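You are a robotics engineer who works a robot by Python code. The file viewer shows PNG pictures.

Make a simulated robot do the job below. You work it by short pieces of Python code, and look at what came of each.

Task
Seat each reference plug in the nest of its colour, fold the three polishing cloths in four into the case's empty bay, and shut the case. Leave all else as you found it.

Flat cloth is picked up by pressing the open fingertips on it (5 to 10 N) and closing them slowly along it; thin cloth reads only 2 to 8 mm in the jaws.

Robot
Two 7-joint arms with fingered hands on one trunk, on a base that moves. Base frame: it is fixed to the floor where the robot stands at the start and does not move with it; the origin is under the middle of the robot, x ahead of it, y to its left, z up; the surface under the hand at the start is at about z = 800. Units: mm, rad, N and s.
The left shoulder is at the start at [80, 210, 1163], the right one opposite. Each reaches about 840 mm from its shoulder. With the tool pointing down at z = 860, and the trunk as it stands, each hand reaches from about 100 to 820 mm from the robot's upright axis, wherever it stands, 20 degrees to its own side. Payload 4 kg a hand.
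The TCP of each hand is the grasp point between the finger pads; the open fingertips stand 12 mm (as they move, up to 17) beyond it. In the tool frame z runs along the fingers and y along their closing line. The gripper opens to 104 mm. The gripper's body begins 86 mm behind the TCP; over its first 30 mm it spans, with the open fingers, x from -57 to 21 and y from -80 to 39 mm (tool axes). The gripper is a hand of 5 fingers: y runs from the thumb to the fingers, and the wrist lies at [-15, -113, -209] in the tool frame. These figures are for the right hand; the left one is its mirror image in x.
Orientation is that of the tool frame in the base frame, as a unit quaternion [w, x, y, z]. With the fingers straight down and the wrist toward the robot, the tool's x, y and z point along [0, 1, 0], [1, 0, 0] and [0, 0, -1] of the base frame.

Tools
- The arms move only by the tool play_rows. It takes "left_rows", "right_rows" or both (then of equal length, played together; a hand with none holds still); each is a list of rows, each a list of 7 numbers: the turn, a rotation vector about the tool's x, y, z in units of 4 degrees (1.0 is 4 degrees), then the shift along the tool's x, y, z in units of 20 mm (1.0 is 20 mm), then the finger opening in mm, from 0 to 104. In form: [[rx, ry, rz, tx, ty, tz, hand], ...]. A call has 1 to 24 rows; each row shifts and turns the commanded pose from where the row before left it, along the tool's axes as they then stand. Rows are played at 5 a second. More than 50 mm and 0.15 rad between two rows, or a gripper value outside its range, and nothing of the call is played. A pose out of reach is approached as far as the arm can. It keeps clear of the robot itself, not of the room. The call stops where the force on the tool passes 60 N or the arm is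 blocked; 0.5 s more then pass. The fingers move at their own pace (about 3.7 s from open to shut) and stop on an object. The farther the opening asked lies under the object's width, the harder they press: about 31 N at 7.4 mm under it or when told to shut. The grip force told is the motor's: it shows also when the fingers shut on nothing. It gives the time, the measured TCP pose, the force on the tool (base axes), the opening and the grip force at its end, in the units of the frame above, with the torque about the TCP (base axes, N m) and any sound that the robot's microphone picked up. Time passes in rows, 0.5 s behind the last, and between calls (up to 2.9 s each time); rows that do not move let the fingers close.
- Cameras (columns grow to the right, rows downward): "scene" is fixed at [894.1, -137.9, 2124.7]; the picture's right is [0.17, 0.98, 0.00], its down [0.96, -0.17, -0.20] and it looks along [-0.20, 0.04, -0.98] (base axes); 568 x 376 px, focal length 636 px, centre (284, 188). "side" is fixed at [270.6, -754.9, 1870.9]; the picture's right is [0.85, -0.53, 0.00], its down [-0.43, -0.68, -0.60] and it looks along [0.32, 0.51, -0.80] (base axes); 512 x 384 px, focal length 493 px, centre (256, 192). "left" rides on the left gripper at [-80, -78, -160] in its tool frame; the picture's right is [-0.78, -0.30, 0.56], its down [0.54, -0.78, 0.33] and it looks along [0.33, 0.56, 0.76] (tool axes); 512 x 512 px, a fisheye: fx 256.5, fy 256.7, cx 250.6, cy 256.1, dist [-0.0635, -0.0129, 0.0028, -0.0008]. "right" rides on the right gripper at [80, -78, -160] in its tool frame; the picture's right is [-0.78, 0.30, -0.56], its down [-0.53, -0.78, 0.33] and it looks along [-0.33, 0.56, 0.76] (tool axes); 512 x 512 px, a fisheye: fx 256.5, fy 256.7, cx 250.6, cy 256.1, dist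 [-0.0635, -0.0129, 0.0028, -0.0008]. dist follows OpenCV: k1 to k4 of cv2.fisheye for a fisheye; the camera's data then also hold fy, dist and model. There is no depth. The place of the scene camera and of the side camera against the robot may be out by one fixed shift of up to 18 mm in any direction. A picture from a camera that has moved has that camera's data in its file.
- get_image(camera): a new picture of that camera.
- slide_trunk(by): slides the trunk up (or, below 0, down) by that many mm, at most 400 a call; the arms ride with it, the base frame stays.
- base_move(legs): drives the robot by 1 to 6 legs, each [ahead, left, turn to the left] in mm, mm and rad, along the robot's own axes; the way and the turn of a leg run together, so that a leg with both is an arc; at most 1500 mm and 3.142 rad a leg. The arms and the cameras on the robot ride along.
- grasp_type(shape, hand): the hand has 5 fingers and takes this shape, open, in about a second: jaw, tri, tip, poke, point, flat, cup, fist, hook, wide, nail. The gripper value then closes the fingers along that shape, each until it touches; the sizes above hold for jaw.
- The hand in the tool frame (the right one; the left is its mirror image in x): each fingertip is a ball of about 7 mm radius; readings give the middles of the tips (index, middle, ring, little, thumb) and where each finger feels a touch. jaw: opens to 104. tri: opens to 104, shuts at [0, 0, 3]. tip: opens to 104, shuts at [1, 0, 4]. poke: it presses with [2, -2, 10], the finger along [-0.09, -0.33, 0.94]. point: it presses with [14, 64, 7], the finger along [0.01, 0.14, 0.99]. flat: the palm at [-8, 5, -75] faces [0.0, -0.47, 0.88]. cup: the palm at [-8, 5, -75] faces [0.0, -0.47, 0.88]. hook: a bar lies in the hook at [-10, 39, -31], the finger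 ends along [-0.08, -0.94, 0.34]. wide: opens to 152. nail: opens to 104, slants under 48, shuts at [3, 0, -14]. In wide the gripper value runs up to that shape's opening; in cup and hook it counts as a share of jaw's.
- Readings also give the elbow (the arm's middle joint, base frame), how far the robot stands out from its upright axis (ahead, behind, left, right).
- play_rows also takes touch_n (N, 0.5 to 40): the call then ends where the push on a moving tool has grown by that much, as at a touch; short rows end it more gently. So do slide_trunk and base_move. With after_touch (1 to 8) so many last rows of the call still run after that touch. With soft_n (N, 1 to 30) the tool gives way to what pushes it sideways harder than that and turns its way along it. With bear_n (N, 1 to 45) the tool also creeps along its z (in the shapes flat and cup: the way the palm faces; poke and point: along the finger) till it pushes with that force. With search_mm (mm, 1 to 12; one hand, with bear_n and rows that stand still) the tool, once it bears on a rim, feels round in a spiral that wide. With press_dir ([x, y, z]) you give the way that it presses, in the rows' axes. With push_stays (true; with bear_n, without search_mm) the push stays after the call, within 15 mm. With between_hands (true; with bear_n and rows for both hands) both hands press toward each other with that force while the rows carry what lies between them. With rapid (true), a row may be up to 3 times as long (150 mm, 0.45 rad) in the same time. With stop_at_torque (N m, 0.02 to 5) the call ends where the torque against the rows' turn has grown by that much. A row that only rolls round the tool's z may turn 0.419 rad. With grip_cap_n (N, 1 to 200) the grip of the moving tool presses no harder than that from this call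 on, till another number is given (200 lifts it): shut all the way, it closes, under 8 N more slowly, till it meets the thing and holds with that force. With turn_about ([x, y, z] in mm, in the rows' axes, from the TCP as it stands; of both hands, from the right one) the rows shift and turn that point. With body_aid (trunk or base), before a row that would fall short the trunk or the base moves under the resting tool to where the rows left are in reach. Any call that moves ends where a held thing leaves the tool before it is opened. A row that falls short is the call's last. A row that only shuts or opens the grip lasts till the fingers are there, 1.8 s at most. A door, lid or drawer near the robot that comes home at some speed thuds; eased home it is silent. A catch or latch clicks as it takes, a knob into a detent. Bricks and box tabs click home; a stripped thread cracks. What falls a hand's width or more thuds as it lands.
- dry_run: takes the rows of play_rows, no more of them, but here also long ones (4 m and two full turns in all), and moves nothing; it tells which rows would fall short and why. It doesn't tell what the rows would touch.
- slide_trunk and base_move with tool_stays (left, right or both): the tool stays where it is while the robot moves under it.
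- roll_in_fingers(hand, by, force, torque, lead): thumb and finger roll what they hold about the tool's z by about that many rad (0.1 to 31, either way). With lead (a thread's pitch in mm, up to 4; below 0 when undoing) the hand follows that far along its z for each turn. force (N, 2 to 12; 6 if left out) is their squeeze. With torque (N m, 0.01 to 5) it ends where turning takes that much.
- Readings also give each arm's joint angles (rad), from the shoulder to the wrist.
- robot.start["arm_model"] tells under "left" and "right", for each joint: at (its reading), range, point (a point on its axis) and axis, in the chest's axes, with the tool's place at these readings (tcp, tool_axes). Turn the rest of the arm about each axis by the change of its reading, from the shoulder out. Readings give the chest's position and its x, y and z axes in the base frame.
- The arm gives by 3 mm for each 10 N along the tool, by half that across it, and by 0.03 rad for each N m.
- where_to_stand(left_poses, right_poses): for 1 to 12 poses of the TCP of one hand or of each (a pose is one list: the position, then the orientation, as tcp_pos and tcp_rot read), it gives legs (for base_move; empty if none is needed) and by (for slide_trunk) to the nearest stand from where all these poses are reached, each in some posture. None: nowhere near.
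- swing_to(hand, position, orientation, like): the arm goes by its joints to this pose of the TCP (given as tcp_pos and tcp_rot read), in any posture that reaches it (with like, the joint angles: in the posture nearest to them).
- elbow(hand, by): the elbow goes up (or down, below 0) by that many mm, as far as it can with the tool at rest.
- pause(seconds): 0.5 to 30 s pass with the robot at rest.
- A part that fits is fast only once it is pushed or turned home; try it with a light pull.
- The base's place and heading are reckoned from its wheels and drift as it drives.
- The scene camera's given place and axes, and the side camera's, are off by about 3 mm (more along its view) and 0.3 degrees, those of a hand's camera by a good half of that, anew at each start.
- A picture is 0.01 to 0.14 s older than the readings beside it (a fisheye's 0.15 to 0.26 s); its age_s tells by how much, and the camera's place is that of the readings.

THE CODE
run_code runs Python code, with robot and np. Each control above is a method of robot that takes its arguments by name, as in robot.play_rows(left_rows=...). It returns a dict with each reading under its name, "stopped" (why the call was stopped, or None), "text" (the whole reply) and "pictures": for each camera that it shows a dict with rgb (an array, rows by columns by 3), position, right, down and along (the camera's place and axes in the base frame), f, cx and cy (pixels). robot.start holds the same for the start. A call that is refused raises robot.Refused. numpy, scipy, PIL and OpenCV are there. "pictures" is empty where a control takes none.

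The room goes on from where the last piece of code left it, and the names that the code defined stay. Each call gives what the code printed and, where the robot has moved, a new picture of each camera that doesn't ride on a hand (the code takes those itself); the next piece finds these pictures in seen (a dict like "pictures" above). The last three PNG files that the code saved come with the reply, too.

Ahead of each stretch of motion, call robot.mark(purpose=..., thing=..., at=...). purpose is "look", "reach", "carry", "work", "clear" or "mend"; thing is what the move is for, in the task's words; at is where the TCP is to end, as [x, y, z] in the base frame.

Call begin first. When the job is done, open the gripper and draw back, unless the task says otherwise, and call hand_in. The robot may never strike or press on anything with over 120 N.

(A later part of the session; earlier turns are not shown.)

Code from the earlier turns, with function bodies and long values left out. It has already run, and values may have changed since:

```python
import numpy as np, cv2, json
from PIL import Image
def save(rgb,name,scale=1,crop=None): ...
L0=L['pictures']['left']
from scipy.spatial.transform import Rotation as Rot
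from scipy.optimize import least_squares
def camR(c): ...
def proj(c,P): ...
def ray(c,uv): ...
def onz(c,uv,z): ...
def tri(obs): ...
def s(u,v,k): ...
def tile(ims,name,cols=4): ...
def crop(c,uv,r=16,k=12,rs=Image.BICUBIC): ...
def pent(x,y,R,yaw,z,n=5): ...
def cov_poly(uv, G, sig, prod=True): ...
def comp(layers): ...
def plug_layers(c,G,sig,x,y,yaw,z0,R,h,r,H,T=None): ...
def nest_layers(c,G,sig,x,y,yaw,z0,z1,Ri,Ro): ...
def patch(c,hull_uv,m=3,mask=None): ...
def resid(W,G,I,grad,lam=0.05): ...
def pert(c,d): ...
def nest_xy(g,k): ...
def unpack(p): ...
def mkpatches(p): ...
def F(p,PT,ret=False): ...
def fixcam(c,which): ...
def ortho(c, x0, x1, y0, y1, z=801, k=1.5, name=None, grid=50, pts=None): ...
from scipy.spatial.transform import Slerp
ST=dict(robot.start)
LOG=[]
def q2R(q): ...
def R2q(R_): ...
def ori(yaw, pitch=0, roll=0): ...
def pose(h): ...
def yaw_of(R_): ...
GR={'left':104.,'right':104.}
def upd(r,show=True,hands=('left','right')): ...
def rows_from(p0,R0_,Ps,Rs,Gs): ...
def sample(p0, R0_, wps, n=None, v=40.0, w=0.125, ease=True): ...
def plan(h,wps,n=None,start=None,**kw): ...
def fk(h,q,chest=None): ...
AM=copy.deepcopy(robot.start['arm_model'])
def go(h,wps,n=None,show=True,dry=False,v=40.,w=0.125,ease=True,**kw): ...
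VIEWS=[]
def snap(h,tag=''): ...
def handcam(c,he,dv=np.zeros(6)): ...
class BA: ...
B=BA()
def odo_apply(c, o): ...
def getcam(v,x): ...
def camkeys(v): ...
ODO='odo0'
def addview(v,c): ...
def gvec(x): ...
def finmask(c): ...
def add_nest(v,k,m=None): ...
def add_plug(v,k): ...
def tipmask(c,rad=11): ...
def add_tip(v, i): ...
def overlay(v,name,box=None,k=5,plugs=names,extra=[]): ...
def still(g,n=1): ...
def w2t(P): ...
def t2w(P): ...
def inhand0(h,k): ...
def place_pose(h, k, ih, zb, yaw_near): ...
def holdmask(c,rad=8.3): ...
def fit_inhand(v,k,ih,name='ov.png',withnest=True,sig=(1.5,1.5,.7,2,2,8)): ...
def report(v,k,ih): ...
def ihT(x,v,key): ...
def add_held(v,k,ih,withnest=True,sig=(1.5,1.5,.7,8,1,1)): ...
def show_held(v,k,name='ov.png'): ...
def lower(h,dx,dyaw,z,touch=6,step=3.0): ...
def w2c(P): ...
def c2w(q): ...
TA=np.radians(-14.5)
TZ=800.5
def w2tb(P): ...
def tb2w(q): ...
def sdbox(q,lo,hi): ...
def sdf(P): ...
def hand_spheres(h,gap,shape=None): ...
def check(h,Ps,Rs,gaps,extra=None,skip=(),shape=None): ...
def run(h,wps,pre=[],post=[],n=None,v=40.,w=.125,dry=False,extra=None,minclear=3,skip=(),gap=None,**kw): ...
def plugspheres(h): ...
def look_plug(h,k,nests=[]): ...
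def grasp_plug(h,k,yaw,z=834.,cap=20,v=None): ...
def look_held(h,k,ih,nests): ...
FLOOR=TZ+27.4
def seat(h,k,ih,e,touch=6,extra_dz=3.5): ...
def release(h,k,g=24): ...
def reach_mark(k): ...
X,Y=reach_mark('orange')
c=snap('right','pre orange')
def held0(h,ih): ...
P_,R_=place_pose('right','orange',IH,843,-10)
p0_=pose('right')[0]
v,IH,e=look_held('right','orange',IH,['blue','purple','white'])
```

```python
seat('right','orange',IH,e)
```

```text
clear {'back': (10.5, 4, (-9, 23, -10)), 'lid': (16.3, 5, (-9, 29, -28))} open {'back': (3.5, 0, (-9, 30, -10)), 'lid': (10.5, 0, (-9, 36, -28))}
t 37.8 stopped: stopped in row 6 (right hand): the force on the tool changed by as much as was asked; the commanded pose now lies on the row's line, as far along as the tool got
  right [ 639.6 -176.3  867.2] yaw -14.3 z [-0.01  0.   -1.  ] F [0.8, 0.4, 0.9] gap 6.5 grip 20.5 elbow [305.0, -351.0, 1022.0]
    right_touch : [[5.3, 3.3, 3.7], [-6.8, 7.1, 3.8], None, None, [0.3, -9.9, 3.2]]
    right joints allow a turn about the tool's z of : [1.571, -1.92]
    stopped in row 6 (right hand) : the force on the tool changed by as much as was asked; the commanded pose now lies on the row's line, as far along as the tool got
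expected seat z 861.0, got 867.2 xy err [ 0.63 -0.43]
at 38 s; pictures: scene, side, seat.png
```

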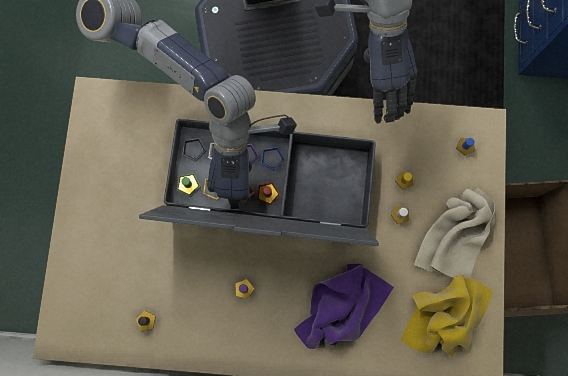

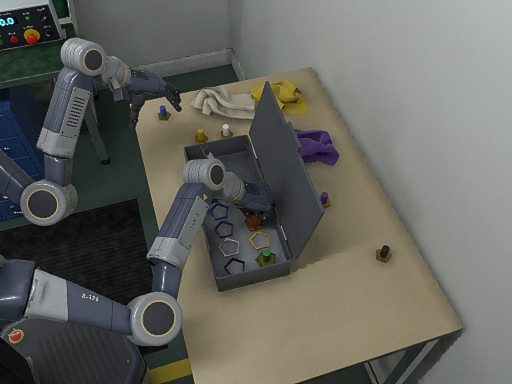

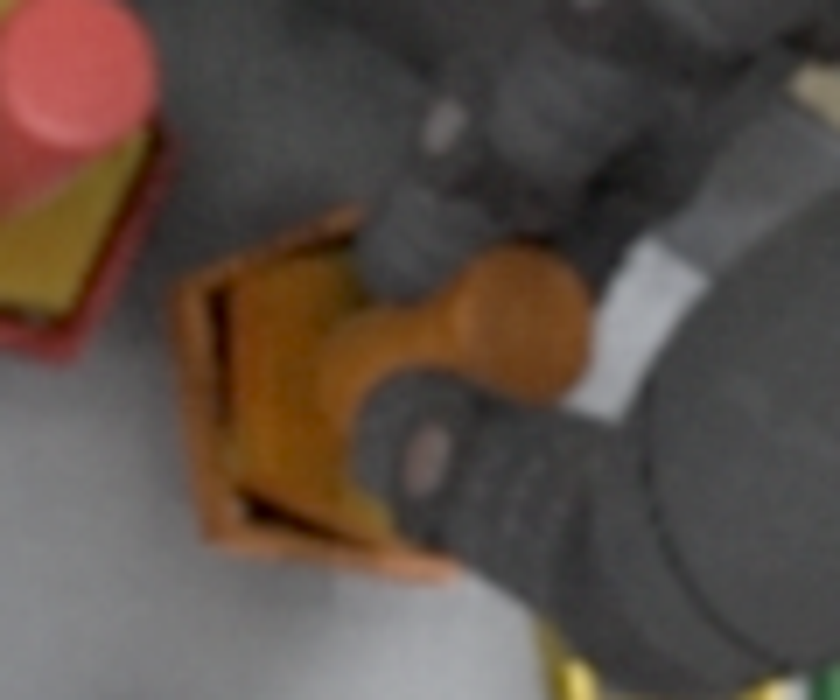

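```python
def refit_held(h,k,ih,nests,c=None):
    c=c or VIEWS[-1]; v='%s%d'%(h[0].upper(),len(VIEWS)); addview(v,c)
    for n_ in nests: add_nest(v,n_)
    B.solve(free=['dv_'+v,ODO],it=4)
    add_held(v,k,ih,sig=(1.5,1.5,.7,30,2,2)); o=B.obs[-1]; key='ih_'+v; x0=B.x[key].copy(); res=[]
    for dy in(-24,-12,0,12,24,36):
        B.x[key][:]=x0+[0,0,0,dy,0,0]; B.solve(free=[key],it=6); o['prep'](o,B.x); res.append((o['s'],B.x[key].copy()))
    print([(round(a,1),round(b[3],1)) for a,b in res])
    B.x[key][:]=min(res,key=lambda t:t[0])[1]
    ih=ihT(B.x,v,key); print(v,'ih',B.x[key],'dv',B.x['dv_'+v]); e=report(v,k,ih); show_held(v,k); return v,ih,e
v,IH2,e=refit_held('right','orange',IH,['blue','purple','white'])
print(ST['right_fingertips'],LOG[-2]['right_fingertips'])
```

```text
[(np.float64(38.2), np.float64(31.8)), (np.float64(32.4), np.float64(87.1)), (np.float64(31.8), np.float64(89.0)), (np.float64(31.2), np.float64(88.9)), (np.float64(31.6), np.float64(89.0)), (np.float64(32.0), np.float64(89.2))]
R13 ih [-2.76 -2.97 33.09 88.86  4.96 -1.78] dv [ 0.81 -0.28 -0.71  0.08 -0.1   0.01]
plug bottom - nest [-0.51  0.24  6.49] dyaw -14.4 axis [0.1  0.01 1.  ]
[[8.3, 5.6, 4.2], [-7.6, 9.3, 4.6], [-25.1, -5.5, -65.4], [-36.7, -6.5, -70.3], [0.7, -13.8, 1.3]] [[8.2, 5.7, 3.4], [-10.3, 9.6, 2.6], [-25.1, -5.5, -65.4], [-36.7, -6.5, -70.3], [1.9, -14.3, 1.7]]
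at 38 s; pictures: ov.png
```

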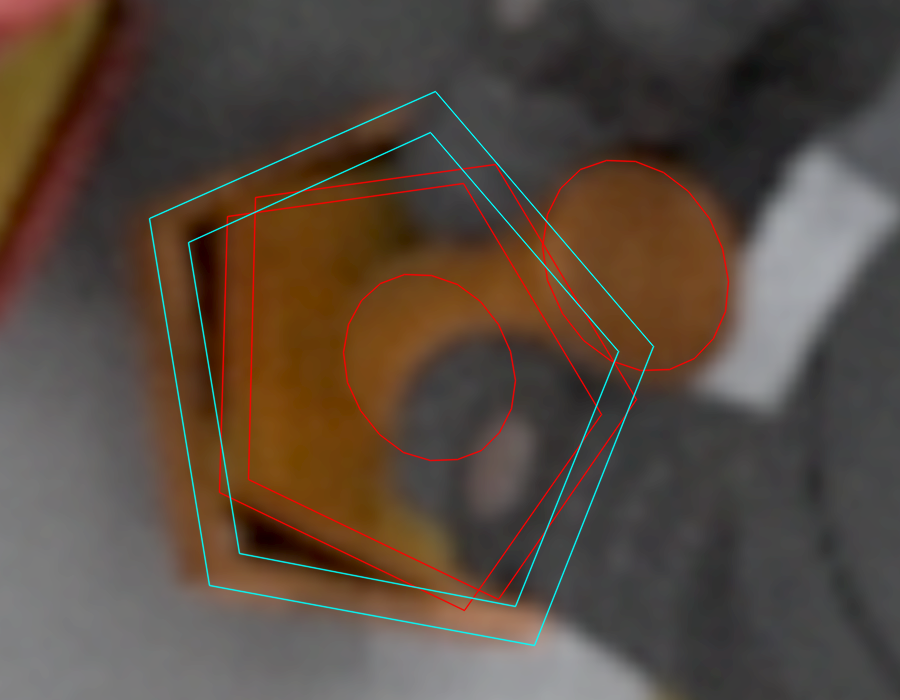

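```python
def realign(h,k,ih,e,dz=2.,tilt=.7):
    p_,R_=pose(h); ax=(R_*ih[1]).apply([0,0,1]); tv=np.cross(ax,[0,0,1])*tilt
    dR=Rot.from_euler('z',-e[1],degrees=True)*Rot.from_rotvec(tv); pb=R_.apply(ih[0])
    exy=Rot.from_euler('z',-B.x[ODO][2],degrees=True).apply([e[0][0],e[0][1],0])
    a=p_+pb-dR.apply(pb)-exy+[0,0,dz]; R2=dR*R_
    n=max(2,int(np.ceil(np.degrees(dR.magnitude())/5))+1); sl=Slerp([0,1],Rot.concatenate([R_,R2]))
    Ps=[p_+[0,0,dz]]+[p_+[0,0,dz]+(a-p_-[0,0,dz])*(i+1)/n for i in range(n)]; Rs=[R_]+[sl((i+1)/n) for i in range(n)]
    print('clear',check(h,Ps,Rs,[12]*len(Ps)))
    upd(robot.play_rows(**{h+'_rows':rows_from(p_,R_,Ps,Rs,[0]*len(Ps))}),hands=(h,)); print(ST[h+'_fingertips'])
robot.mark(purpose='mend',thing='orange reference plug',at=[640,-176,861])
realign('right','orange',IH2,e)
snap('right','realign'); v,IH3,e=refit_held('right','orange',IH2,['blue','purple','white'])
```

```text
clear {'back': (11.9, 0, (-9, 23, -10)), 'lid': (18.7, 0, (-9, 29, -28))}
t 39.1 stopped: None
  right [ 636.5 -176.3  869.2] yaw -0.3 z [ 0.06  0.03 -1.  ] F [0.9, 0.8, -1.1] gap 6.8 grip 19.3 elbow [281.0, -374.0, 1010.0]
    right_touch : [[5.3, 3.4, 4.8], [-6.7, 6.6, 4.2], None, None, [0.1, -8.9, 3.2]]
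    right joints allow a turn about the tool's z of : [1.92, -1.745]
[[8.3, 5.6, 4.2], [-7.5, 11.2, 3.5], [-25.1, -5.5, -65.4], [-36.7, -6.5, -70.3], [0.7, -13.8, 1.3]]
[(np.float64(32.9), np.float64(88.4)), (np.float64(33.3), np.float64(88.1)), (np.float64(33.3), np.float64(88.6)), (np.float64(33.3), np.float64(88.5)), (np.float64(33.1), np.float64(88.1)), (np.float64(35.5), np.float64(97.3))]
R14 ih [-3.41 -1.46 32.97 88.42  2.92 -1.6 ] dv [ 0.65  0.99  0.81  0.07 -0.06 -0.06]
plug bottom - nest [ 0.26  0.79 10.03] dyaw 0.1 axis [-0.01  0.    1.  ]
at 39 s; pictures: scene, side, ov.png
```

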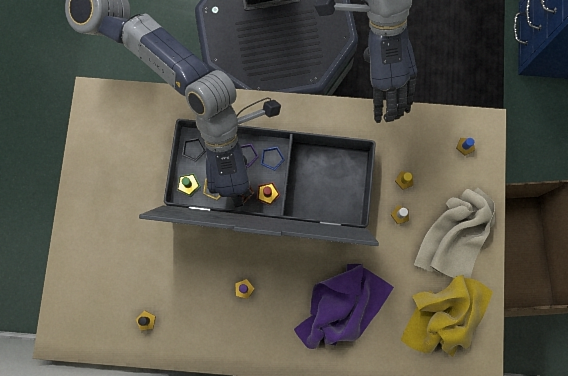

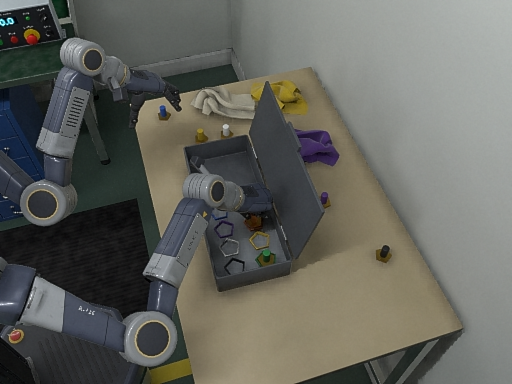

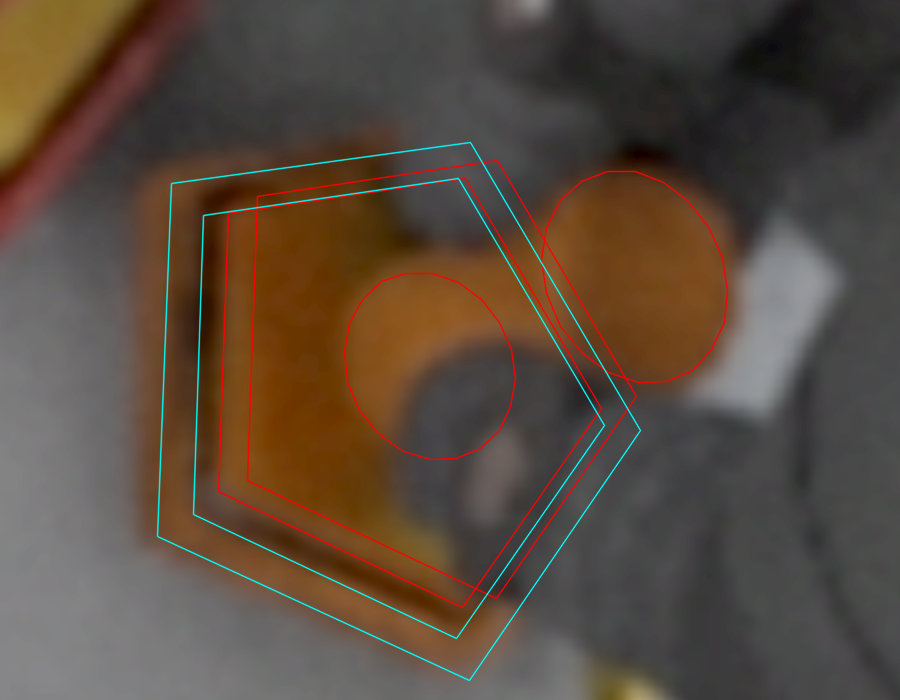

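```python
snap('right','realign2'); v,IH3,e=refit_held('right','orange',IH3,['blue','purple','white'])
robot.mark(purpose='carry',thing='orange reference plug',at=[637,-176,861])
seat('right','orange',IH3,e)
```

```text
[(np.float64(29.2), np.float64(87.6)), (np.float64(29.4), np.float64(88.2)), (np.float64(29.4), np.float64(88.1)), (np.float64(29.4), np.float64(88.2)), (np.float64(29.4), np.float64(87.7)), (np.float64(32.4), np.float64(102.0))]
R15 ih [-3.38 -1.37 32.96 87.65  3.1  -1.68] dv [ 0.65  0.99  0.81  0.07 -0.06 -0.06]
plug bottom - nest [ 0.34  0.82 10.04] dyaw 0.9 axis [-0.01  0.    1.  ]
clear {'back': (12.1, 3, (-9, 23, -10)), 'lid': (19.3, 3, (-9, 29, -28))} open {'back': (5.5, 0, (-9, 30, -10)), 'lid': (13.8, 0, (-9, 36, -28))}
t 40.7 stopped: stopped in row 4 (right hand): the force on the tool changed by as much as was asked; the commanded pose now lies on the row's line, as far along as the tool got
  right [ 636.8 -177.3  861.8] yaw -1.2 z [ 0.06  0.02 -1.  ] F [0.2, 1.0, 1.1] gap 6.8 grip 20.0 elbow [280.0, -372.0, 1006.0]
    right_touch : [[6.3, 3.6, 4.5], [-5.8, 6.6, 4.3], None, None, [-0.1, -9.2, 3.1]]
    right joints allow a turn about the tool's z of : [1.92, -1.745]
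    stopped in row 4 (right hand) : the force on the tool changed by as much as was asked; the commanded pose now lies on the row's line, as far along as the tool got
expected seat z 860.9, got 861.8 xy err [ 0.6  -0.19]
at 41 s; pictures: scene, side, ov.png, seat.png
```

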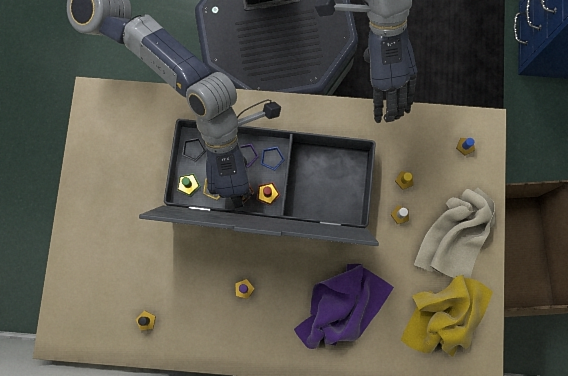

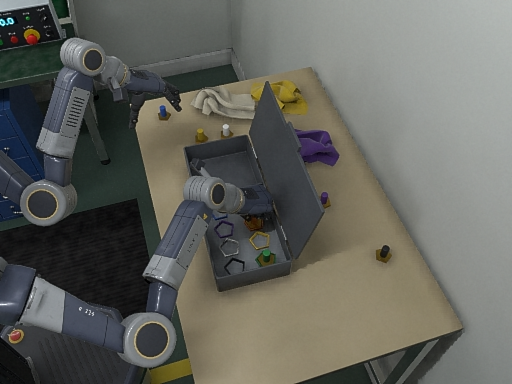

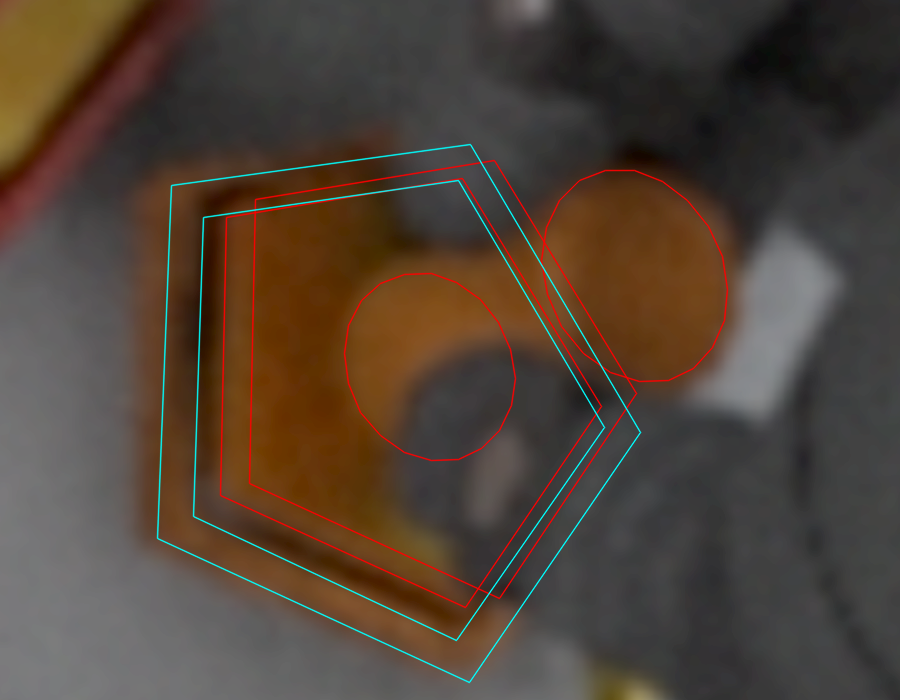

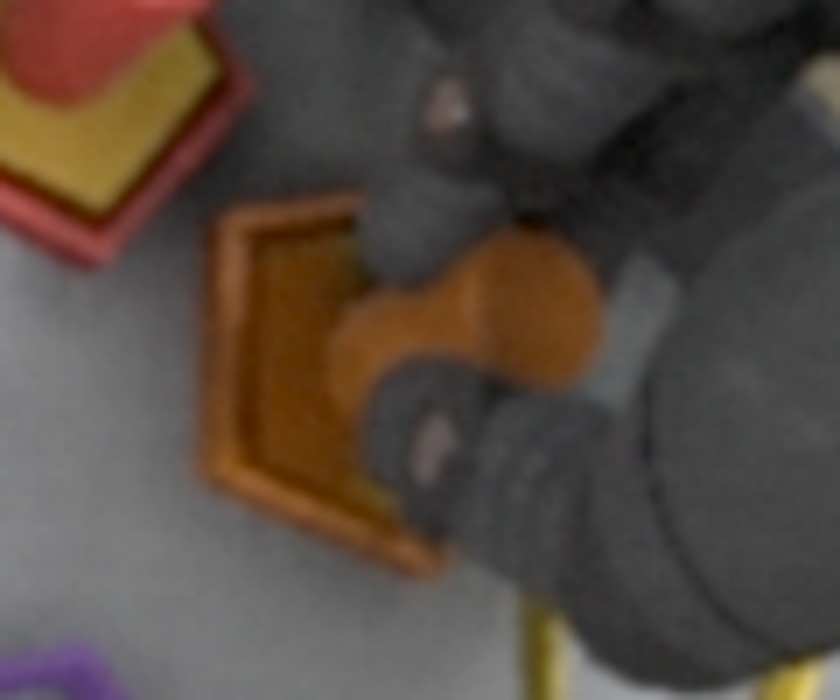

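```python
def rod(ax,a):
    x,y,z=ax; K=np.array([[0,-z,y],[z,0,-x],[-y,x,0]]); return np.eye(3)+np.sin(a)*K+(1-np.cos(a))*K@K
for h in AM:
    m=AM[h]; m['P']=np.array(m['point']); m['A']=np.array(m['axis']); m['A']/=np.linalg.norm(m['A'],axis=1)[:,None]; m['T']=np.array(m['tool_axes']).T
def fkc(h,q):
    m=AM[h]; Rr=np.eye(3); t=np.zeros(3); pts=[]
    for i in range(7):
        pt=Rr@m['P'][i]+t; pts.append(pt); d_=rod(Rr@m['A'][i],q[i]-m['at'][i]); Rr=d_@Rr; t=d_@(t-pt)+pt
    return Rr@m['tcp']+t,Rr@m['T'],np.array(pts)
def swivel(h,S,E,W):
    n=(W-S)/np.linalg.norm(W-S); dn=np.array([0,0,-1.]); dn=dn-n*(dn@n); dn/=np.linalg.norm(dn); out=np.cross(n,dn)*(1 if h=='left' else -1)
    return np.degrees(np.arctan2((E-S)@out,(E-S)@dn))
for r_ in LOG:
    if 'right_joint angles' in r_:
        _,_,pt=fkc('right',r_['right_joint angles']); print(round(swivel('right',pt[1],pt[3],pt[5])),np.array(r_['right_joint angles']),r_['chest position'])
_,_,pt=fkc('left',ST['left_joint angles']); print(swivel('left',pt[1],pt[3],pt[5]))
WOFF={h:fkc(h,AM[h]['at'])[1].T@(fkc(h,AM[h]['at'])[2][5]-AM[h]['tcp']) for h in AM}; print(WOFF)
def stand_tf(st):
    a,b,hd,tz=st; P_=tb2w([a,b,1164.+tz]); return P_,Rot.from_euler('z',np.degrees(TA)+hd,degrees=True)
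def armgeo(h,st,P_,R_,sw):
    cp,cR=stand_tf(st); S=cp+cR.apply([80,210 if h=='left' else -210,0]); W=P_+R_.apply(WOFF[h]); D=np.linalg.norm(W-S)
    n=(W-S)/D; dn=np.array([0,0,-1.]); dn=dn-n*(dn@n); dn/=np.linalg.norm(dn); out=np.cross(n,dn)*(1 if h=='left' else -1)
    rad=np.sqrt(max(300.6**2-D*D/4,0)); E=(S+W)/2+rad*(np.cos(np.radians(sw))*dn+np.sin(np.radians(sw))*out)
    return S,E,W,D
def armclear(S,E,W,keys=('lid','table','wall','front','rwall','lwall')):
    t=np.linspace(0,1,13)[:,None]; Pp=np.vstack([W+(E-W)*t,E+(S-E)*t]); rad=np.r_[48,44,np.full(9,38.),48,58,np.full(13,50.)]
    d_=sdf(Pp); return {k:float((d_[k]-rad).min().round()) for k in keys}
def ik(h,st,P_,R_,sw,q0=None):
    cp,cR=stand_tf(st); S,E,W,D=armgeo(h,st,P_,R_,sw); Pc=cR.inv().apply(P_-cp); Rc=(cR.inv()*R_).as_matrix(); Ec=cR.inv().apply(E-cp)
    def f(q):
        a,b,pt=fkc(h,q); return np.r_[a-Pc,200*Rot.from_matrix(b@Rc.T).as_rotvec(),.1*(pt[3]-Ec)]
    rg=np.array(AM[h]['range']); r=least_squares(f,np.clip(q0 if q0 is not None else AM[h]['at'],rg[:,0]+.01,rg[:,1]-.01),bounds=(rg[:,0],rg[:,1]))
    return r.x,np.abs(r.fun).max()
Pp=np.r_[B.x['p_purple'][:2],834]; Pb=np.r_[B.x['p_black'][:2],834]
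for st in [(-130,380,15,0),(-130,380,15,100),(-130,380,15,200),(-120,400,30,200),(-120,400,30,260),(-110,330,20,150),(-110,330,20,220)]:
    for psi in(95,110):
        R_=ori(psi-14.5); o=[]
        for sw in(45,60,90):
            S,E,W,D=armgeo('right',st,Pp,R_,sw); o.append(armclear(S,E,W)['lid'])
        print(st,psi,round(D),o,check('right',[Pp],[R_],[40]).get('lid'),*ik('right',st,Pp,R_,60))
```

```text
56 [ 1.15  1.14 -1.11  2.16  0.93 -1.71  0.69] [2.2, -10.4, 1164.1]
50 [ 1.43  0.83 -1.43  1.98  0.56 -1.39  0.54] [2.1, -10.4, 1164.4]
48 [ 1.49  0.75 -1.51  1.93  0.48 -1.3   0.5 ] [2.1, -10.4, 1164.4]
57 [ 0.9   1.07 -1.23  1.41  0.87 -1.16  0.21] [2.8, -10.5, 1163.9]
56 [ 0.91  1.03 -1.23  1.4   0.87 -1.12  0.15] [2.4, -10.4, 1163.9]
56 [ 0.91  1.03 -1.23  1.4   0.86 -1.11  0.15] [1.3, -9.8, 1164.1]
56 [ 0.9   1.02 -1.23  1.4   0.86 -1.12  0.14] [2.9, -10.6, 1163.8]
51 [ 1.47  0.95 -1.2   1.57  1.26 -1.32 -0.58] [2.2, -10.7, 1163.8]
49 [ 1.49  0.88 -1.23  1.53  1.21 -1.27 -0.64] [2.2, -10.7, 1163.8]
61 [ 0.38  1.16 -1.24  1.2   0.6  -1.25  0.81] [3.1, -9.8, 1163.8]
60 [ 0.42  1.13 -1.24  1.19  0.67 -1.15  0.61] [2.4, -10.0, 1163.8]
60 [ 0.42  1.13 -1.24  1.19  0.67 -1.15  0.61] [2.9, -10.0, 1163.8]
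56 [ 0.92  1.17 -1.1   0.95  0.91 -1.03  0.09] [2.7, -10.8, 1163.4]
56 [ 0.9   1.12 -1.11  0.9   0.89 -0.97  0.07] [2.8, -10.8, 1163.4]
60 [ 0.51  1.12 -1.24  1.32  0.54 -1.34  0.9 ] [3.0, -10.1, 1163.8]
59 [ 0.49  1.1  -1.24  1.29  0.5  -1.34  0.94] [2.9, -10.0, 1163.7]
58 [ 0.61  1.06 -1.25  1.38  0.58 -1.17  0.69] [2.8, -10.4, 1163.8]
57 [ 0.61  1.04 -1.26  1.37  0.55 -1.16  0.71] [2.7, -10.0, 1163.8]
-46.301590850641446
{'left': array([  15.05, -113.53, -209.13]), 'right': array([ -15.04, -113.52, -209.17])}
(-130, 380, 15, 0) 95 481 [-7.0, 2.0, 20.0] (-2.1, 0, (86, -88, -173)) [ 0.62  1.08 -1.26  1.15  1.54 -1.26 -1.02] 0.04620505397710417
(-130, 380, 15, 0) 110 510 [-7.0, 4.0, 25.0] (24.8, 0, (86, -88, -173)) [ 0.51  1.12 -1.21  0.99  1.63 -1.41 -1.32] 0.05089537905504926
(-130, 380, 15, 100) 95 516 [-20.0, -5.0, 25.0] (-2.1, 0, (86, -88, -173)) [ 0.56  0.95 -1.32  0.95  1.53 -1.11 -1.23] 0.06234333689011465
(-130, 380, 15, 100) 110 542 [-17.0, 1.0, 33.0] (24.8, 0, (86, -88, -173)) [ 0.44  0.99 -1.24  0.76  1.61 -1.28 -1.53] 0.0722260793506905
(-130, 380, 15, 200) 95 566 [6.0, 15.0, 35.0] (-2.1, 0, (86, -88, -173)) [ 0.38  0.85 -1.25  0.56  1.64 -0.98 -1.55] 0.10083023520027723
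(-130, 380, 15, 200) 110 590 [28.0, 34.0, 46.0] (24.8, 0, (86, -88, -173)) [ 0.18  0.94 -1.13  0.26  1.7  -1.17 -1.89] 0.15567182690786013
(-120, 400, 30, 200) 95 516 [-5.0, 8.0, 40.0] (-2.1, 0, (86, -88, -173)) [ 1.05  0.75 -1.48  0.95  1.52 -1.   -1.46] 0.06796301253411344
(-120, 400, 30, 200) 110 539 [7.0, 21.0, 54.0] (24.8, 0, (86, -88, -173)) [ 0.9   0.79 -1.37  0.79  1.57 -1.17 -1.72] 0.07668296916293685
(-120, 400, 30, 260) 95 556 [18.0, 26.0, 46.0] (-2.1, 0, (86, -88, -173)) [ 0.88  0.7  -1.38  0.66  1.62 -0.93 -1.68] 0.08697530752420449
(-120, 400, 30, 260) 110 577 [36.0, 44.0, 62.0] (24.8, 0, (86, -88, -173)) [ 0.69  0.76 -1.25  0.45  1.64 -1.11 -1.96] 0.11151834987558118
(-110, 330, 20, 150) 95 518 [-4.0, 12.0, 42.0] (-2.1, 0, (86, -88, -173)) [ 0.58  0.85 -1.38  0.94  1.5  -0.97 -1.2 ] 0.06759925627312101
(-110, 330, 20, 150) 110 544 [4.0, 21.0, 53.0] (24.8, 0, (86, -88, -173)) [ 0.45  0.9  -1.29  0.75  1.59 -1.14 -1.52] 0.07891471705380014
(-110, 330, 20, 220) 95 558 [12.0, 23.0, 45.0] (-2.1, 0, (86, -88, -173)) [ 0.43  0.79 -1.31  0.64  1.62 -0.88 -1.45] 0.09573254216003307
(-110, 330, 20, 220) 110 582 [31.0, 40.0, 57.0] (24.8, 0, (86, -88, -173)) [ 0.25  0.86 -1.19  0.39  1.69 -1.07 -1.79] 0.13184204136635458
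at 41 s; pictures: none, as the robot has not moved
```

```python
gg=gvec(B.x)
def NP(k,z=861): return np.r_[nest_xy(gg,k),z]
def PP(k,z=834): return np.r_[B.x['p_'+k][:2],z]
jobs=[('right','black pick',PP('black'),60),('right','black place',NP('black'),26),('right','purple pick',PP('purple'),110),('right','purple place',NP('purple'),28),
 ('left','yellow pick',PP('yellow'),22),('left','yellow place',NP('yellow'),-24),('left','white pick',PP('white'),18),('left','white place',NP('white'),-23),('left','blue pick',PP('blue'),25),('left','blue place',NP('blue'),-28)]
for st in [(-130,370,25,210),(-150,390,30,210),(-140,360,30,230)]:
    print(st)
    for h,n_,P_,psi in jobs:
        R_=ori(psi-14.5); S,E,W,D=armgeo(h,st,P_,R_,58)
        q0=np.array([.8,.9,-1.25,1.2,.9,-1.1,0]) if h=='right' else np.array([.8,.9,1.25,1.2,-.9,-1.1,0])
        q,er=ik(h,st,P_,R_,58,q0)
        print('  ',n_,round(D),min(armclear(S,E,W).items(),key=lambda t:t[1]),w2tb(E).round(),q,round(er,1))
```

```text
(-130, 370, 25, 210)
   black pick 557 ('wall', 90.0) [ 192.   76. 1160.] [ 1.06  0.8  -1.27  0.65  1.57 -0.87 -1.38] 0.1
   black place 305 ('front', 159.0) [ -74.  -16. 1210.] [ 1.87  0.9  -2.57  1.96  0.26 -0.85  0.77] 54.0
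   purple pick 569 ('lid', 29.0) [ 245.  174. 1167.] [ 0.54  0.83 -1.21  0.53  1.6  -1.14 -1.79] 0.1
   purple place 324 ('front', 156.0) [ 217.   86. 1175.] [ 0.8   0.82 -2.57  1.86 -0.15 -1.35  1.88] 11.0
   yellow pick 408 ('front', 137.0) [-206.  773. 1140.] [-1.87  0.24  2.15  1.5   0.06 -0.79 -0.44] 26.0
   yellow place 460 ('lid', 153.0) [  35.  665. 1145.] [-0.17  0.7  -1.68  1.27  0.15 -0.86  1.06] 0.1
   white pick 451 ('lwall', 132.0) [-133.  779. 1137.] [ 0.96  0.64 -1.85  1.32  0.15 -0.7   0.87] 0.1
   white place 417 ('front', 158.0) [  26.  682. 1143.] [-1.87  1.25  2.46  1.47 -0.03 -0.49 -1.77] 28.9
   blue pick 421 ('table', 195.0) [-282.  722. 1138.] [-1.28 -0.64  1.08  1.46  0.54 -0.55  0.09] 0.1
   blue place 380 ('front', 157.0) [ -59.  772. 1148.] [-1.87  0.96  2.31  1.63 -0.01 -0.93 -1.61] 36.2
(-150, 390, 30, 210)
   black pick 570 ('wall', 90.0) [ 193.  110. 1167.] [ 1.13  0.83 -1.21  0.53  1.62 -0.92 -1.5 ] 0.1
   black place 307 ('front', 159.0) [-209.  170. 1201.] [ 1.87  1.01 -2.57  1.95  0.27 -0.8   0.88] 56.1
   purple pick 570 ('lid', 27.0) [ 236.  194. 1167.] [ 0.7   0.84 -1.2   0.52  1.59 -1.19 -1.85] 0.1
   purple place 315 ('front', 156.0) [ 173.   67. 1186.] [ 1.08  0.84 -2.57  1.9  -0.09 -1.27  1.7 ] 26.0
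   yellow pick 426 ('front', 137.0) [-199.  797. 1138.] [-1.87 -0.38  1.22  1.45 -0.02 -0.75  0.65] 6.5
   yellow place 493 ('lid', 153.0) [  11.  653. 1150.] [-0.42  0.73 -1.51  1.09  0.23 -0.8   0.96] 0.1
   white pick 473 ('lwall', 132.0) [-129.  790. 1138.] [ 0.63  0.66 -1.7   1.2   0.17 -0.72  0.92] 0.1
   white place 446 ('front', 158.0) [  -4.  677. 1144.] [-1.73  1.34  2.57  1.33 -0.04 -0.4  -2.05] 25.6
   blue pick 426 ('table', 195.0) [-294.  763. 1138.] [-1.57 -0.64  1.12  1.44  0.39 -0.57  0.35] 0.1
   blue place 408 ('front', 157.0) [ -71.  768. 1144.] [-1.87  0.95  2.17  1.5  -0.12 -0.87 -1.5 ] 31.1
(-140, 360, 30, 230)
   black pick 567 ('wall', 90.0) [ 198.   90. 1177.] [ 1.1   0.79 -1.24  0.55  1.62 -0.85 -1.47] 0.1
   black place 325 ('front', 159.0) [-110.   18. 1222.] [ 1.87  0.88 -2.57  1.88  0.24 -0.84  0.84] 58.7
   purple pick 578 ('lid', 37.0) [ 247.  188. 1184.] [ 0.58  0.82 -1.18  0.43  1.63 -1.13 -1.87] 0.1
   purple place 341 ('front', 156.0) [ 217.   93. 1190.] [ 0.85  0.79 -2.57  1.79 -0.14 -1.33  1.9 ] 14.8
   yellow pick 443 ('front', 137.0) [-204.  759. 1153.] [-1.87 -0.44  1.22  1.36  0.05 -0.66  0.62] 4.3
   yellow place 487 ('lid', 153.0) [   5.  646. 1162.] [-0.28  0.69 -1.6   1.12  0.19 -0.75  0.96] 0.1
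   white pick 487 ('lwall', 132.0) [-132.  757. 1154.] [ 0.69  0.64 -1.69  1.12  0.2  -0.62  0.81] 0.1
   white place 441 ('front', 158.0) [ -12.  671. 1159.] [-1.72  1.27  2.57  1.35  0.02 -0.49 -2.08] 28.1
   blue pick 453 ('table', 195.0) [-279.  728. 1152.] [ 1.56  0.61 -1.93  1.31  0.55 -0.5   0.12] 0.1
   blue place 411 ('front', 157.0) [ -90.  751. 1161.] [-1.87  0.84  2.19  1.49 -0.01 -0.91 -1.53] 32.0
at 41 s; pictures: none, as the robot has not moved
```

```python
cL=getcam('L0',B.x); cS=getcam('sd',B.x)
save(seen['side']['rgb'],'s.png',7,(0,0,150,170)); save(L0['rgb'],'l.png',7,(100,370,290,512))
for z in(750,800,850,900):
    print(z,[w2tb(onz(cL,np.array(uv)/2.5-.5,z))[:2].round() for uv in((372,1045),(420,1235))],[w2tb(onz(cS,np.array(uv)/3-.5,z))[:2].round() for uv in((0,255),(120,224))])
q0=np.array([.8,.9,-1.25,1.2,.9,-1.1,0])
for st,jb in [((-150,385,28,215),[('right','black pick',PP('black'),55),('right','purple pick',PP('purple'),112),('right','purple place',NP('purple'),102),('right','purple hover',NP('purple',925),102)]),
   ((-320,770,0,0),[('right','black place',NP('black'),22),('right','yellow place',NP('yellow'),10),('right','white place',NP('white'),0),('right','blue place',NP('blue'),0),('right','white pick',PP('white'),41),('right','blue pick',PP('blue'),53)])]:
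    print(st)
    for h,n_,P_,psi in jb:
        R_=ori(psi-14.5); S,E,W,D=armgeo(h,st,P_,R_,58); q,er=ik(h,st,P_,R_,58,q0)
        print('  ',n_,round(D),min(armclear(S,E,W).items(),key=lambda t:t[1]),w2tb(E).round(),q,round(er,1),check(h,[P_],[R_],[24]))
```

```text
750 [array([-130., 1212.]), array([-441., 1194.])] [array([-397., 1218.]), array([-267., 1232.])]
800 [array([-114., 1133.]), array([-389., 1117.])] [array([-378., 1152.]), array([-253., 1165.])]
850 [array([ -98., 1054.]), array([-337., 1040.])] [array([-359., 1085.]), array([-240., 1098.])]
900 [array([-82., 975.]), array([-285.,  963.])] [array([-339., 1019.]), array([-227., 1031.])]
(-150, 385, 28, 215)
   black pick 566 ('lid', 96.0) [ 185.  101. 1168.] [ 1.09  0.81 -1.23  0.56  1.6  -0.84 -1.39] 0.1 {'table': (22.5, 0, (7, 19, 4))}
   purple pick 582 ('lid', 34.0) [ 241.  205. 1178.] [ 0.56  0.86 -1.15  0.39  1.62 -1.2  -1.92] 0.1 {'lid': (28.6, 0, (86, -88, -173)), 'table': (22.5, 0, (7, 19, 4))}
   purple place 358 ('lid', 90.0) [  50.   34. 1160.] [ 1.85  0.7  -2.41  1.74  1.09 -0.82 -1.11] 0.1 {'front': (22.7, 0, (7, 29, -10))}
   purple hover 305 ('lid', 114.0) [  53.   19. 1175.] [ 1.84  0.78 -2.34  1.95  1.07 -0.94 -0.96] 0.1 {}
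(-320, 770, 0, 0)
   black place 457 ('front', 159.0) [-232.  299. 1016.] [ 1.47  1.08 -1.23  1.28  1.42 -1.23 -0.74] 0.0 {'front': (8.1, 0, (0, -31, -12)), 'rwall': (7.9, 0, (0, -31, -12))}
   yellow place 458 ('front', 152.0) [-173.  307. 1016.] [ 1.24  1.08 -1.23  1.28  1.18 -1.1  -0.3 ] 0.0 {'back': (4.3, 0, (-9, 29, -10)), 'lid': (11.5, 0, (-9, 35, -28))}
   white place 382 ('front', 161.0) [-250.  310.  998.] [ 1.53  1.   -1.36  1.63  1.02 -1.13 -0.03] 0.0 {'front': (5.5, 0, (0, -31, -12))}
   blue place 328 ('front', 161.0) [-221.  316.  989.] [ 1.41  0.96 -1.48  1.85  0.77 -1.2   0.36] 0.0 {'front': (5.7, 0, (0, -31, -12)), 'div': (13.4, 0, (7, 29, -10))}
   white pick 441 ('lid', 112.0) [ -30.  422. 1000.] [ 0.51  1.01 -1.3   1.36  0.95 -1.03  0.03] 0.0 {'table': (22.5, 0, (7, 19, 4))}
   blue pick 360 ('front', 113.0) [-19. 464. 983.] [ 0.33  0.93 -1.48  1.73  0.69 -1.14  0.43] 0.1 {'table': (22.5, 0, (7, 19, 4))}
at 41 s; pictures: s.png, l.png
```

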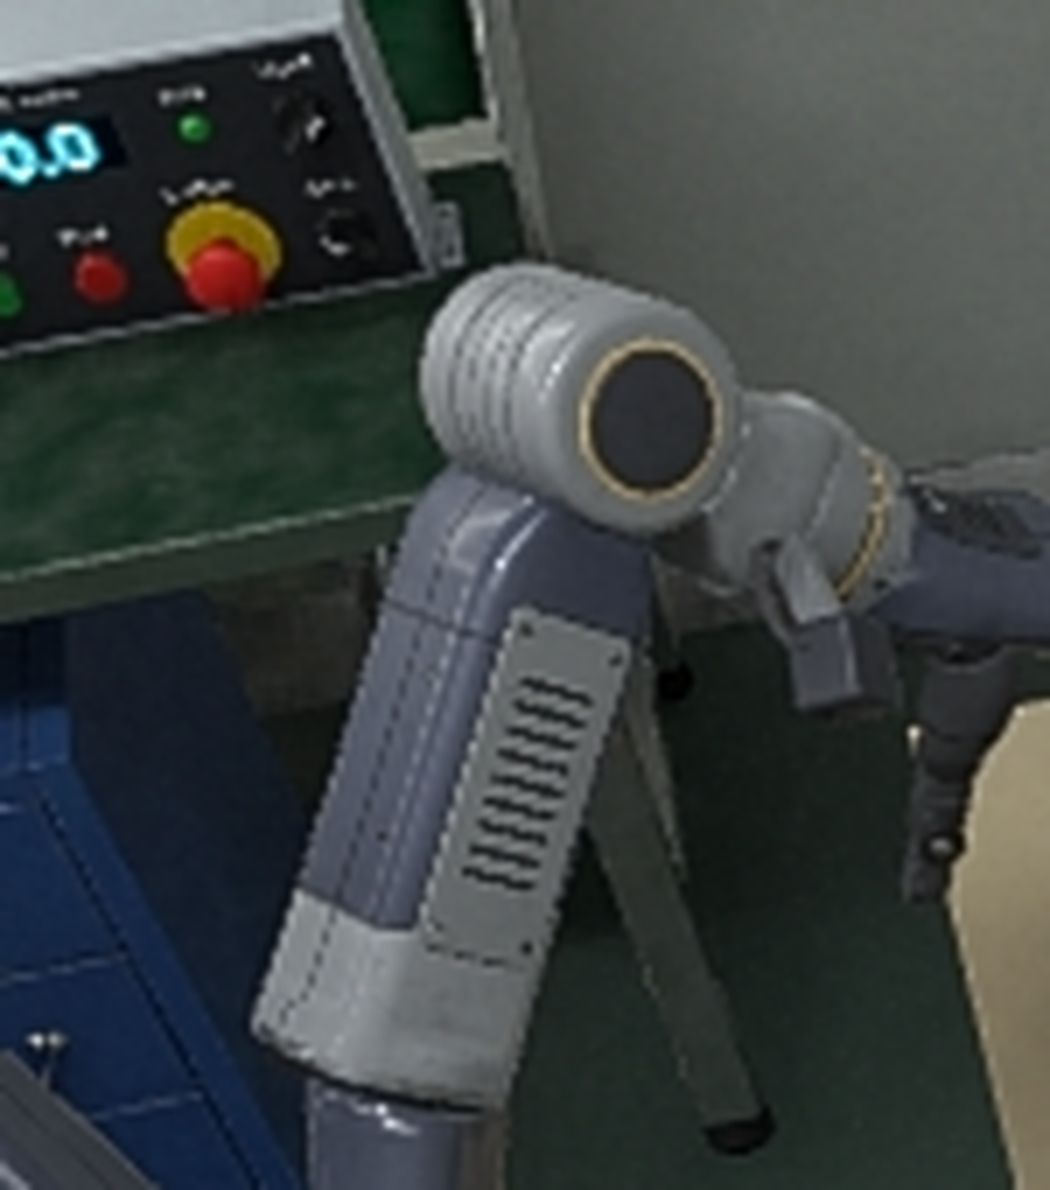

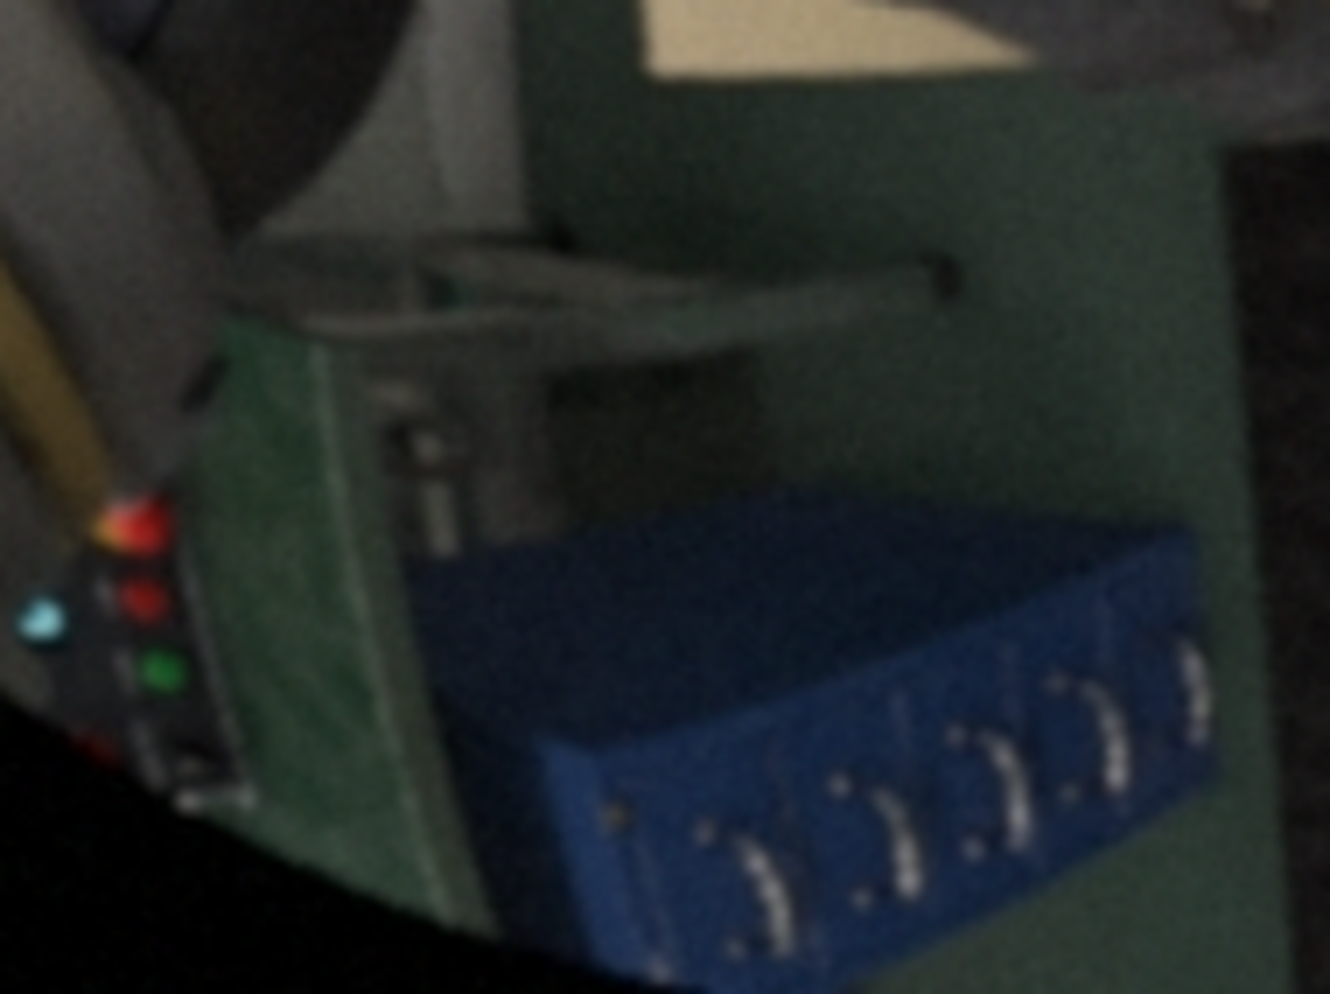

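```python
for z in(600,650,700):
    print(z,[w2tb(onz(cL,uv,z))[:2].round() for uv in((146,419),(162.5,500))],[w2tb(onz(cS,uv,z))[:2].round() for uv in((0,82),(58,70.5))])
release('right','orange')
p0_=pose('right')[0]
robot.mark(purpose='reach',thing='purple reference plug',at=[834,-205,834])
run('right',[(p0_+[0,0,32],None,24),(p0_+[-45,-50,55],ori(8),40),([425,-445,925],ori(42),40)],minclear=1)
upd(robot.slide_trunk(by=210)); print({k:ST[k] for k in('robot x, y, heading','stands out','chest position')})
```

```text
600 [array([-189., 1469.]), array([-682., 1489.])] [array([-453., 1432.]), array([-237., 1434.])]
650 [array([-172., 1388.]), array([-623., 1407.])] [array([-433., 1365.]), array([-226., 1367.])]
700 [array([-155., 1308.]), array([-563., 1324.])] [array([-414., 1298.]), array([-215., 1300.])]
t 42.4 stopped: None
  right [ 636.8 -177.5  861.5] yaw -1.2 z [ 0.06  0.02 -1.  ] F [-0.6, 0.2, 1.4] gap 25.6 grip 0.0 elbow [279.0, -372.0, 1006.0]
    left_mean force : [-0.05, 0.99, -1.47]
    right_mean force : [-0.31, 0.73, 1.25]
    right joints allow a turn about the tool's z of : [1.92, -1.745]
12 rows; clear {'back': (14.6, 0, (-9, 29, -10)), 'lid': (18.5, 0, (-9, 35, -28))} | ['every row is in reach']
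t 45.3 stopped: None
  right [ 425.1 -445.3  924.6] yaw 42.4 z [ 0. -0. -1.] F [0.4, 0.7, 1.4] gap 40.3 grip 0.1 elbow [79.0, -471.0, 1015.0]
    right joints allow a turn about the tool's z of : [2.094, -2.269]
  err [ 0.1 -0.3 -0.4] [ 0.01 -0.26 -0.35]
t 48.4 stopped: None
  left [ 531.    96.5 1235.4] yaw 0.2 z [-0.  0. -1.] F [-0.5, 2.1, -2.0] gap 103.7 grip 0.1 elbow [236.0, -12.0, 1244.0]
  right [ 426.  -445.5 1133.3] yaw 42.2 z [ 0. -0. -1.] F [-0.5, 0.6, -0.2] gap 40.3 grip 0.2 elbow [78.0, -472.0, 1226.0]
{'robot x, y, heading': [-1.0, -3.9, -0.001], 'stands out': [610.0, 270.0, 290.0, 590.0], 'chest position': [2.7, -12.8, 1374.4]}
at 48 s; pictures: scene, side
```

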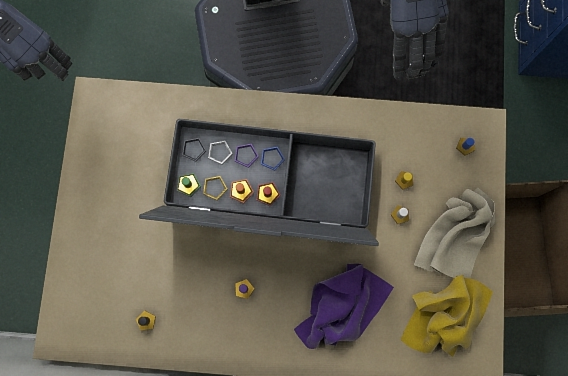

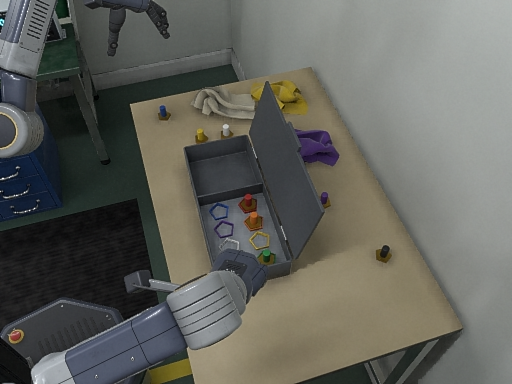

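```python
def cur_stand():
    x,y,th=ST['robot x, y, heading']; q=w2tb(t2w([x,y,0])); return (q[0],q[1],np.degrees(th-TA)+B.x[ODO][2],ST['chest position'][2]-1164)
def leg_to(a,b,hd):
    s0=cur_stand(); th=np.radians(hd-s0[2]); d_=Rot.from_euler('z',-np.radians(s0[2])-th/2).apply([a-s0[0],b-s0[1],0])
    k=1 if abs(th)<1e-6 else (th/2)/np.sin(th/2); return [float(d_[0]*k),float(d_[1]*k),float(th)]
print(cur_stand()); leg=leg_to(-145,385,28); print(leg)
r=upd(robot.base_move(legs=[leg])); print({k:ST[k] for k in('robot x, y, heading','stands out','chest position')},cur_stand())
c=snap('right','stand2'); save(c['rgb'],'R.png',2); c2=snap('left','stand2'); save(c2['rgb'],'L.png',2)
```

```text
(np.float64(-428.52071693541086), np.float64(394.88531428991104), np.float64(14.442677423143916), 210.4000000000001)
[261.32591889768173, -112.10281666486298, 0.23661991672110066]
t 50.9 stopped: None
  left [ 764.4  138.6 1236.7] yaw 14.1 z [ 0.  0. -1.] F [-1.0, 1.7, -0.1] gap 103.7 grip 0.2 elbow [506.0, -38.0, 1244.0]
  right [ 793.1 -413.4 1134.3] yaw 56.2 z [ 0.  0. -1.] F [-0.5, -0.2, 1.1] gap 40.3 grip 0.1 elbow [464.0, -523.0, 1227.0]
{'robot x, y, heading': [272.2, -82.3, 0.245], 'stands out': [610.0, 270.0, 290.0, 590.0], 'chest position': [276.3, -93.8, 1374.2]} (np.float64(-144.3929927735513), np.float64(387.38622350487316), np.float64(28.53743918336217), 210.20000000000005)
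at 51 s; pictures: scene, side, R.png, L.png
```

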